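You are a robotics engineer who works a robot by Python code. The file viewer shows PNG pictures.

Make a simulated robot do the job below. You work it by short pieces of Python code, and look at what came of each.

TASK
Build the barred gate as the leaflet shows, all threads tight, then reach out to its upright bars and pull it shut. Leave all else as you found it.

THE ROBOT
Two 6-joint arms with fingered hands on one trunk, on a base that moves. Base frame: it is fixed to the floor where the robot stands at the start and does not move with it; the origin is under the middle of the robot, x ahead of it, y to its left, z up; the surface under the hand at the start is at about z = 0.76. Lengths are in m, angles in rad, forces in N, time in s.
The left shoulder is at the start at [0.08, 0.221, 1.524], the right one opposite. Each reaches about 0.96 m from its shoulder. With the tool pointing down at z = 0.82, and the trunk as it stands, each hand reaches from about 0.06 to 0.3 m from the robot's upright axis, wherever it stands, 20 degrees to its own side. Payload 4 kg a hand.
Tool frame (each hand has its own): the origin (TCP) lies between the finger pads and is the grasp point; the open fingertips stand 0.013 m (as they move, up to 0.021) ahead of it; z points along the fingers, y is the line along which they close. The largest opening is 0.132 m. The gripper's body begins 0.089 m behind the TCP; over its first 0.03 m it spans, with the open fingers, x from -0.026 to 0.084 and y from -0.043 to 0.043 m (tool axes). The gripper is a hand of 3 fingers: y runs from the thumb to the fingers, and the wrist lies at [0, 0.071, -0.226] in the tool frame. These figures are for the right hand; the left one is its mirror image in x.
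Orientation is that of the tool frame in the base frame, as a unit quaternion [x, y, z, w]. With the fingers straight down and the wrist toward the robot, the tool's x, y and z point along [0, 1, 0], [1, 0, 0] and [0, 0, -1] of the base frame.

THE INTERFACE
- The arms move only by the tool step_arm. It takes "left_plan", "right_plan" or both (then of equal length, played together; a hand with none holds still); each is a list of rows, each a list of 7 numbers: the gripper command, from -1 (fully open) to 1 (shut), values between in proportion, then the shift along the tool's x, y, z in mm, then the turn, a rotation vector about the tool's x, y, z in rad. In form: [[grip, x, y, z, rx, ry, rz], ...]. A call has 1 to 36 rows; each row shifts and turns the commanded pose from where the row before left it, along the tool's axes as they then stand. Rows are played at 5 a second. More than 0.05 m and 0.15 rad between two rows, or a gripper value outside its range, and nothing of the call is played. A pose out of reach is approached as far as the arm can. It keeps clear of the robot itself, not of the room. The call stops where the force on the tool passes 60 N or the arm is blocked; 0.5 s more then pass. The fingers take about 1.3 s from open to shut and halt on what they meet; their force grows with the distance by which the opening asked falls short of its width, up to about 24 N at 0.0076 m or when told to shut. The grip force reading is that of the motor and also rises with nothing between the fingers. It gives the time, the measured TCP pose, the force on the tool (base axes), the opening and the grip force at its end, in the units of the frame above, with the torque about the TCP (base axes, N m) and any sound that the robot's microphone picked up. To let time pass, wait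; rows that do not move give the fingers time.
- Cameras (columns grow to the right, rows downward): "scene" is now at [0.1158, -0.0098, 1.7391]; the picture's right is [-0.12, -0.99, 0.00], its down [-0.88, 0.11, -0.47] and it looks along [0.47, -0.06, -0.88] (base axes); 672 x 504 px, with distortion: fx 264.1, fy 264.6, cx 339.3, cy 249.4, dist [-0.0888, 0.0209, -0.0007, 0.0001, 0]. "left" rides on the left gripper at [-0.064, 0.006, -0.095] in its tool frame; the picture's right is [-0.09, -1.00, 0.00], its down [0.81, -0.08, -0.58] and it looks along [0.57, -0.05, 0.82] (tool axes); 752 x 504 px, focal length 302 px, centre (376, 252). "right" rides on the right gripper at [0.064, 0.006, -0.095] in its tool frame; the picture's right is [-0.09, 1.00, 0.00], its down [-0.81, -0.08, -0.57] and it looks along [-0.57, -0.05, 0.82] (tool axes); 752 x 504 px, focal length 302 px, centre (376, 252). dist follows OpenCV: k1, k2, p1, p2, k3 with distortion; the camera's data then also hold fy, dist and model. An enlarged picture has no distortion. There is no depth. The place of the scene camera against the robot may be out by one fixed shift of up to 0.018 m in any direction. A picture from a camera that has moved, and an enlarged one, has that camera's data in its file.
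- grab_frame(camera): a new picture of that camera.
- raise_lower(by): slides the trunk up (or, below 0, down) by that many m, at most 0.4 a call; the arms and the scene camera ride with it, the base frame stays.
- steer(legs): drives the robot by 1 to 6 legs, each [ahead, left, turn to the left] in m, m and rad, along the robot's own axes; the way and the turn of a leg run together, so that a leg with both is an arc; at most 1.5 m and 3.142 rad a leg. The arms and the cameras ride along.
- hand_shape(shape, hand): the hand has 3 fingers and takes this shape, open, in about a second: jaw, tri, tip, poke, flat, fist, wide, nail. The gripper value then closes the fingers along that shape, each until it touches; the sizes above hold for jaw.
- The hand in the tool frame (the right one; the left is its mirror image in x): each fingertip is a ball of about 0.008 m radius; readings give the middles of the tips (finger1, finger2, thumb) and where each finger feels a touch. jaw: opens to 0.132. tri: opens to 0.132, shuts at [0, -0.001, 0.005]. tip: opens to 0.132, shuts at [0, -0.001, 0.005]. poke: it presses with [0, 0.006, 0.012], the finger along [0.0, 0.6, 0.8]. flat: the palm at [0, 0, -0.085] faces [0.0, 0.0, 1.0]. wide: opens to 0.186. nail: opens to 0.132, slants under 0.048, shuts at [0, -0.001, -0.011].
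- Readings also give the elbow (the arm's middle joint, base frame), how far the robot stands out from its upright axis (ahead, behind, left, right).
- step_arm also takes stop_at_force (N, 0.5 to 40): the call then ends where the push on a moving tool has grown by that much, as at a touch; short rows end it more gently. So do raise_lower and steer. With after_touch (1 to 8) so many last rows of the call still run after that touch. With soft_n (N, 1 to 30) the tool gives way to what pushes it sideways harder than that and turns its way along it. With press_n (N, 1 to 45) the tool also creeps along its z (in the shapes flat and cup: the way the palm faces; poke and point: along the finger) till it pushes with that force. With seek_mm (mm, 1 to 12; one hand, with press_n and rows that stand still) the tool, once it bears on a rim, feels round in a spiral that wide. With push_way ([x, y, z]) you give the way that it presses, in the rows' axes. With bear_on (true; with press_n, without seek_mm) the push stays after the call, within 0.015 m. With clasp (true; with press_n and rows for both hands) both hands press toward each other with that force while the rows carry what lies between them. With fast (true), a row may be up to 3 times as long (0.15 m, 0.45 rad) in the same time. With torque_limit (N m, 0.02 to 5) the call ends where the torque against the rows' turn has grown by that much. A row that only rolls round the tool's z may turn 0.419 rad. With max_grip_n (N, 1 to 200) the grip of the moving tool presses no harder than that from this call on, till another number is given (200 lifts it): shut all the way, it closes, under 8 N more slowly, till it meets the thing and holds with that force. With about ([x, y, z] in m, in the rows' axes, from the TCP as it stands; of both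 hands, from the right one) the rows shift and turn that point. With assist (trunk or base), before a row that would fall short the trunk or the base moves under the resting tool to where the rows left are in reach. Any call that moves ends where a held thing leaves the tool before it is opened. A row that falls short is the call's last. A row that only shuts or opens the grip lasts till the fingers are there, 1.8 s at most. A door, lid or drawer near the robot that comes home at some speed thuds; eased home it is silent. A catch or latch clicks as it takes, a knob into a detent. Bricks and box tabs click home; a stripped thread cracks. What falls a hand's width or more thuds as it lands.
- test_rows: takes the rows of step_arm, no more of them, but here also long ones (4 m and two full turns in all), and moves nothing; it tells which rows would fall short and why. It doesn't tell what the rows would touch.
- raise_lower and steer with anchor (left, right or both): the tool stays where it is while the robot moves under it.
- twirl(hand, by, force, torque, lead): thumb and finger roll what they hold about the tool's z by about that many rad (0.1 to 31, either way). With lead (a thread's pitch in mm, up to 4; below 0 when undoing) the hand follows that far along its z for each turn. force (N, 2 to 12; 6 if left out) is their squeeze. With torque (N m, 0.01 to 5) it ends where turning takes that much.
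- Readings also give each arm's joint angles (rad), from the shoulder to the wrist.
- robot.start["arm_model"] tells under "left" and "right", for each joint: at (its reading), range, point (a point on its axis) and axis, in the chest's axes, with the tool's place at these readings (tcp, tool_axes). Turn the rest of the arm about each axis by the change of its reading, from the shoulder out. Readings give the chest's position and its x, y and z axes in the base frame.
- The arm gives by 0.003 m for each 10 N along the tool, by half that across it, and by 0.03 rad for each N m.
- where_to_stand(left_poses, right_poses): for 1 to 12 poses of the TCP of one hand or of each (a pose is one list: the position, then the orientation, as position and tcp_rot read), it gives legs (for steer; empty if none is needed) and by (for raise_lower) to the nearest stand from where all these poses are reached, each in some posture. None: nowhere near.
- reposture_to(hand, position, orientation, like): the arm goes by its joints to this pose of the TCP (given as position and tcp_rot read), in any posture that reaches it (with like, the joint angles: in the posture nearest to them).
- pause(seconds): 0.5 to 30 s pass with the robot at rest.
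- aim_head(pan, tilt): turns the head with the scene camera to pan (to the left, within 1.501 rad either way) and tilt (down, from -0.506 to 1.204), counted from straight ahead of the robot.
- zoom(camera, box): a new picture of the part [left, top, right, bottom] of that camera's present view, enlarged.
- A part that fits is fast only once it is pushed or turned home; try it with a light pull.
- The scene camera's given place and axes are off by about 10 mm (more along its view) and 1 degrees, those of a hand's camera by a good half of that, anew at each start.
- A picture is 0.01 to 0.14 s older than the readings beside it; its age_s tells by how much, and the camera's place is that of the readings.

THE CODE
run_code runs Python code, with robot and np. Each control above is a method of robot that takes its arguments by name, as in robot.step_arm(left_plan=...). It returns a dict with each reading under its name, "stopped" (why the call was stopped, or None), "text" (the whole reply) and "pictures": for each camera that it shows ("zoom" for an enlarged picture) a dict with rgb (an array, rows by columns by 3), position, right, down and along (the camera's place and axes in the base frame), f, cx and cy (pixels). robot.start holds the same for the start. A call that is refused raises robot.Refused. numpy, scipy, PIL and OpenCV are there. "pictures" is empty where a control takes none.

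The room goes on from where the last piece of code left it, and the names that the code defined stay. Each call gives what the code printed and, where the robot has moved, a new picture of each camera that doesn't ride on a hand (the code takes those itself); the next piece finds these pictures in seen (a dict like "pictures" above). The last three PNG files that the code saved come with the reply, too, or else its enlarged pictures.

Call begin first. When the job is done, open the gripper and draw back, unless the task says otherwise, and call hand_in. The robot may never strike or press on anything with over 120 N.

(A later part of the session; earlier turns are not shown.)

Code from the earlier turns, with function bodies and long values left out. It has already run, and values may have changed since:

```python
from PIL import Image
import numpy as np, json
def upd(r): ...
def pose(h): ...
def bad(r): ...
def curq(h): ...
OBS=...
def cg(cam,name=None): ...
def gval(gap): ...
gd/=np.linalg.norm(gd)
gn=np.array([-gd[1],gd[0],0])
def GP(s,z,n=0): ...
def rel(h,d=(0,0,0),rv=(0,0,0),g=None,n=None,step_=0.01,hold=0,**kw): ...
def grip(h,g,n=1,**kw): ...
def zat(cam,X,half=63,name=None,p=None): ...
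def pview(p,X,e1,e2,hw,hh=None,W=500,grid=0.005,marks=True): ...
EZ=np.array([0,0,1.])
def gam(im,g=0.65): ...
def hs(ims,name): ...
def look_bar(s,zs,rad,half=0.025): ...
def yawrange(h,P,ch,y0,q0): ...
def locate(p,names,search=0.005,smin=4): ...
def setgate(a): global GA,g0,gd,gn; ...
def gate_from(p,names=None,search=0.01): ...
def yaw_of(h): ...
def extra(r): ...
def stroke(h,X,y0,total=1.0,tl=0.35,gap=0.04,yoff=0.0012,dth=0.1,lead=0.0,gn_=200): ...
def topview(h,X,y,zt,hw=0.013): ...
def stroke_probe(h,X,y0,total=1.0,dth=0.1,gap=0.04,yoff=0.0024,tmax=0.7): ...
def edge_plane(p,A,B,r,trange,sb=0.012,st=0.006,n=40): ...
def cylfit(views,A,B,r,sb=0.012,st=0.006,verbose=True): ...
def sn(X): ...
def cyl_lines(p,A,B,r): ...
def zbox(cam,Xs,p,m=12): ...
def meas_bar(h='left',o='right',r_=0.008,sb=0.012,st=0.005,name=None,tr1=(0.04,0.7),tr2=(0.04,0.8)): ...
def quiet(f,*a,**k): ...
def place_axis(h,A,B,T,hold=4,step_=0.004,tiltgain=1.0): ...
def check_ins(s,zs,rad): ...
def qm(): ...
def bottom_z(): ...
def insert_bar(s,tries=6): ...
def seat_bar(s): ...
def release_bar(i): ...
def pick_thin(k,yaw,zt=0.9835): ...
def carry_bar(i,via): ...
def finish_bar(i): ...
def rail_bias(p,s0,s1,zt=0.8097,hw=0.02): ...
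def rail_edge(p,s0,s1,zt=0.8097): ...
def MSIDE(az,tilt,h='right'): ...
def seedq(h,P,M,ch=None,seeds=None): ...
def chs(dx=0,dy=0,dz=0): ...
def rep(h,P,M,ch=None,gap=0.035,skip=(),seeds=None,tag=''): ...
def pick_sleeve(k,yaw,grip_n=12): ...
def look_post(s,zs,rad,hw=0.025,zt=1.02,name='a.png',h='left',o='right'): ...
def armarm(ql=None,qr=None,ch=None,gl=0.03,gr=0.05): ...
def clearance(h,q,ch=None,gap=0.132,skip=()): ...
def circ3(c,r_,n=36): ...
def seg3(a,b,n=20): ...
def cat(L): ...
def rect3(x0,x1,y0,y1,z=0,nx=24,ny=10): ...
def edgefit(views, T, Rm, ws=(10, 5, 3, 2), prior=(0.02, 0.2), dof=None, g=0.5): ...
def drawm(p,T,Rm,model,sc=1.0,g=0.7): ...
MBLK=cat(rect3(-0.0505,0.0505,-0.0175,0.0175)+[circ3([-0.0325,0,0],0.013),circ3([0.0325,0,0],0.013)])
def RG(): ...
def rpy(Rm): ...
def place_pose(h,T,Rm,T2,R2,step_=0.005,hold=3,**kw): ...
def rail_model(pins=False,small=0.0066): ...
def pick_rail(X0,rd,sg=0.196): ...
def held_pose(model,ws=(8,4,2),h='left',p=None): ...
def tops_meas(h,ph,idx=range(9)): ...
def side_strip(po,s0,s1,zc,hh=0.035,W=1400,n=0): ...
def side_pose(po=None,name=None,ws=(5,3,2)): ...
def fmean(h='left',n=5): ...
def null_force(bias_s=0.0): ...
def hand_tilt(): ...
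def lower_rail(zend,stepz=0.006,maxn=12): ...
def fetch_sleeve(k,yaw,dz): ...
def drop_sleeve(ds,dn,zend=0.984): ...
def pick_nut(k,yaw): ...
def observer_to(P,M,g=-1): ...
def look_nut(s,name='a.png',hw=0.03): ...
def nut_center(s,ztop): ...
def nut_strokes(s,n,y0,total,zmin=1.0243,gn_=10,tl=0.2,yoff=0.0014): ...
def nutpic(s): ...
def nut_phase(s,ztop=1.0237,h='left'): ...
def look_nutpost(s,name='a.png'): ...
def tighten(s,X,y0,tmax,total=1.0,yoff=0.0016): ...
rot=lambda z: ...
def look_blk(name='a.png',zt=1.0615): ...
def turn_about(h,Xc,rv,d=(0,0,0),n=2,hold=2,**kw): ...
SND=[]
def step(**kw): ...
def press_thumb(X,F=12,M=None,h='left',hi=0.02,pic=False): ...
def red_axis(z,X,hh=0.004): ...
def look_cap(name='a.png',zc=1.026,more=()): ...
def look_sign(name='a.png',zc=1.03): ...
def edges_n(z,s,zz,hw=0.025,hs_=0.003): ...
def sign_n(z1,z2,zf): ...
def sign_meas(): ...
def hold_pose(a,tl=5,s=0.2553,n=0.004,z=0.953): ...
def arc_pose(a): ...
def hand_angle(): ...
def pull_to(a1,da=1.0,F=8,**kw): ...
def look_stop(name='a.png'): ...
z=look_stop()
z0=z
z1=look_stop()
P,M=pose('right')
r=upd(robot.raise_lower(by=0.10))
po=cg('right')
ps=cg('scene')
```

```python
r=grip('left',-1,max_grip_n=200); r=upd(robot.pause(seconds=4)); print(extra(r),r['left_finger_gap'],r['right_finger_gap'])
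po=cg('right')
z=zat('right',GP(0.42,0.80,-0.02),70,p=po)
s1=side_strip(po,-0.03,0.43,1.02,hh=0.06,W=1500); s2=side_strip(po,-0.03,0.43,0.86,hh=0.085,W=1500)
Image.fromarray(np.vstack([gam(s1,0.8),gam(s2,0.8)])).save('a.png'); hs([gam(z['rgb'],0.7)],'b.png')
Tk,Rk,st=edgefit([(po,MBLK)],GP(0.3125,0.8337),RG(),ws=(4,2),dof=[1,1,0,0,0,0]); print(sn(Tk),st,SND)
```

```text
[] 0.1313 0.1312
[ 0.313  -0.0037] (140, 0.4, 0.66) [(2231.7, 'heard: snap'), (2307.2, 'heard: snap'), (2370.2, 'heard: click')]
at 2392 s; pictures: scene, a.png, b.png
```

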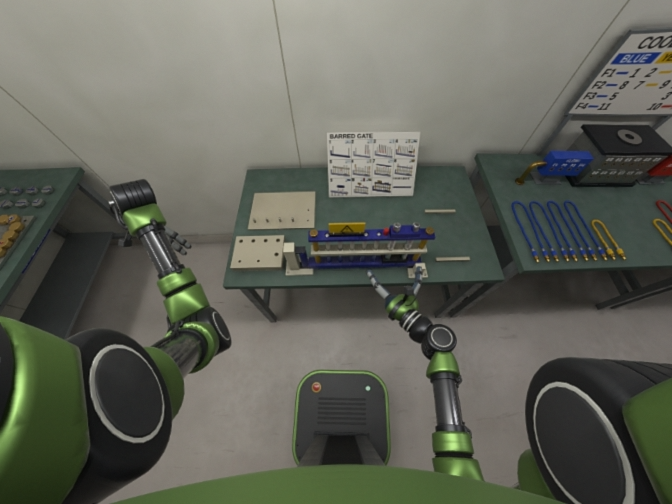

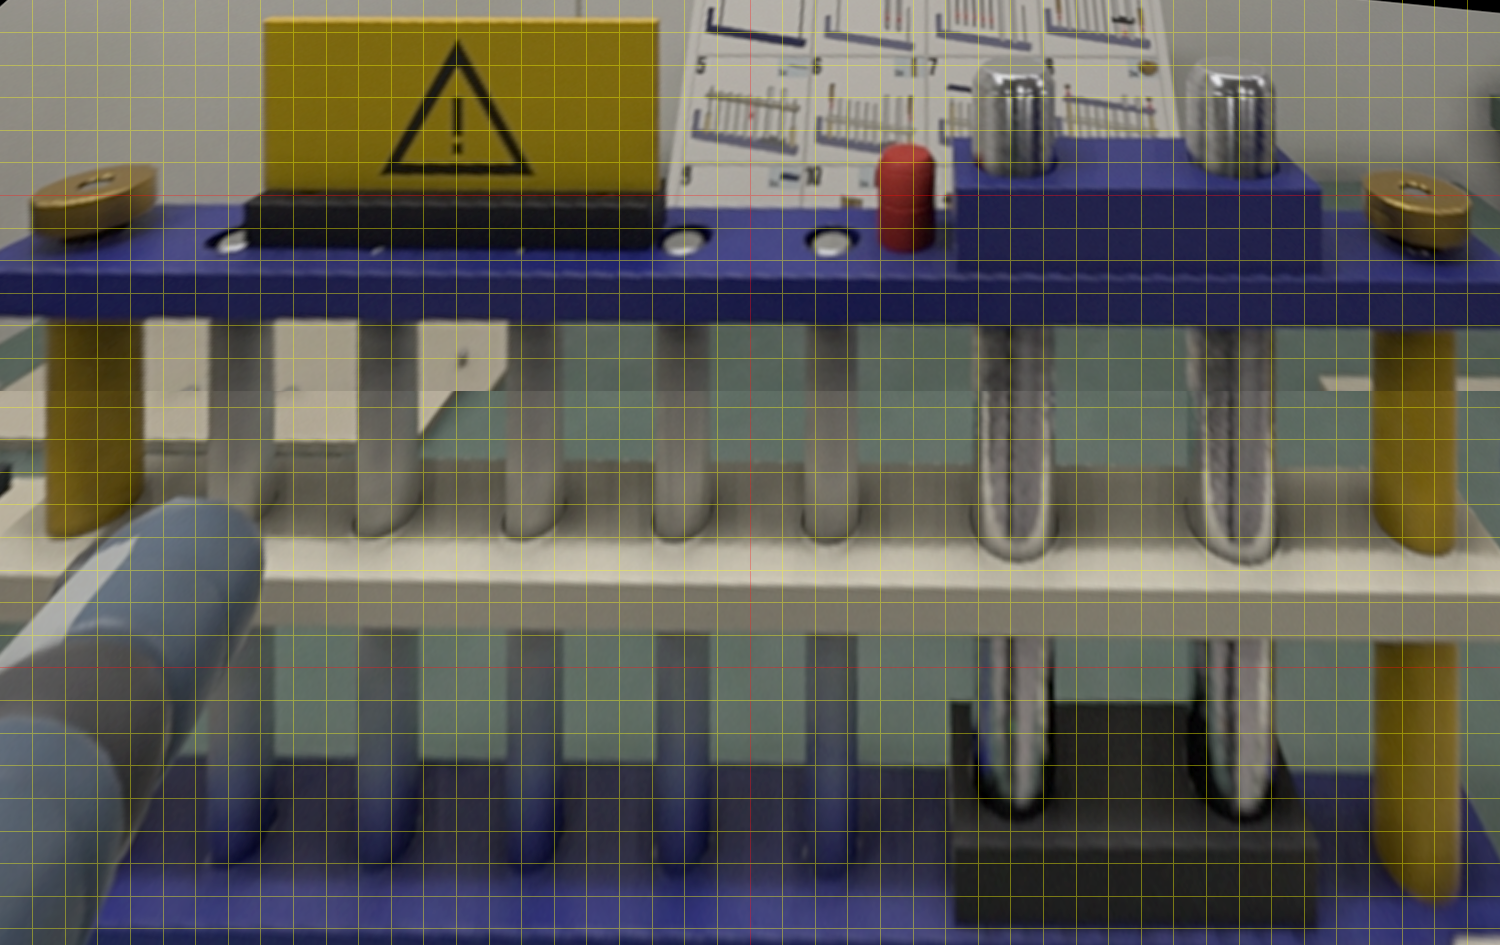

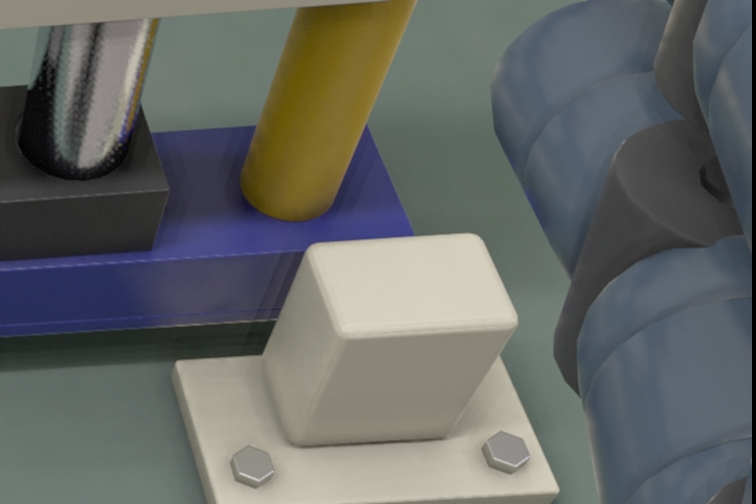

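Request:
hand_in()

```text
Handed in.
```

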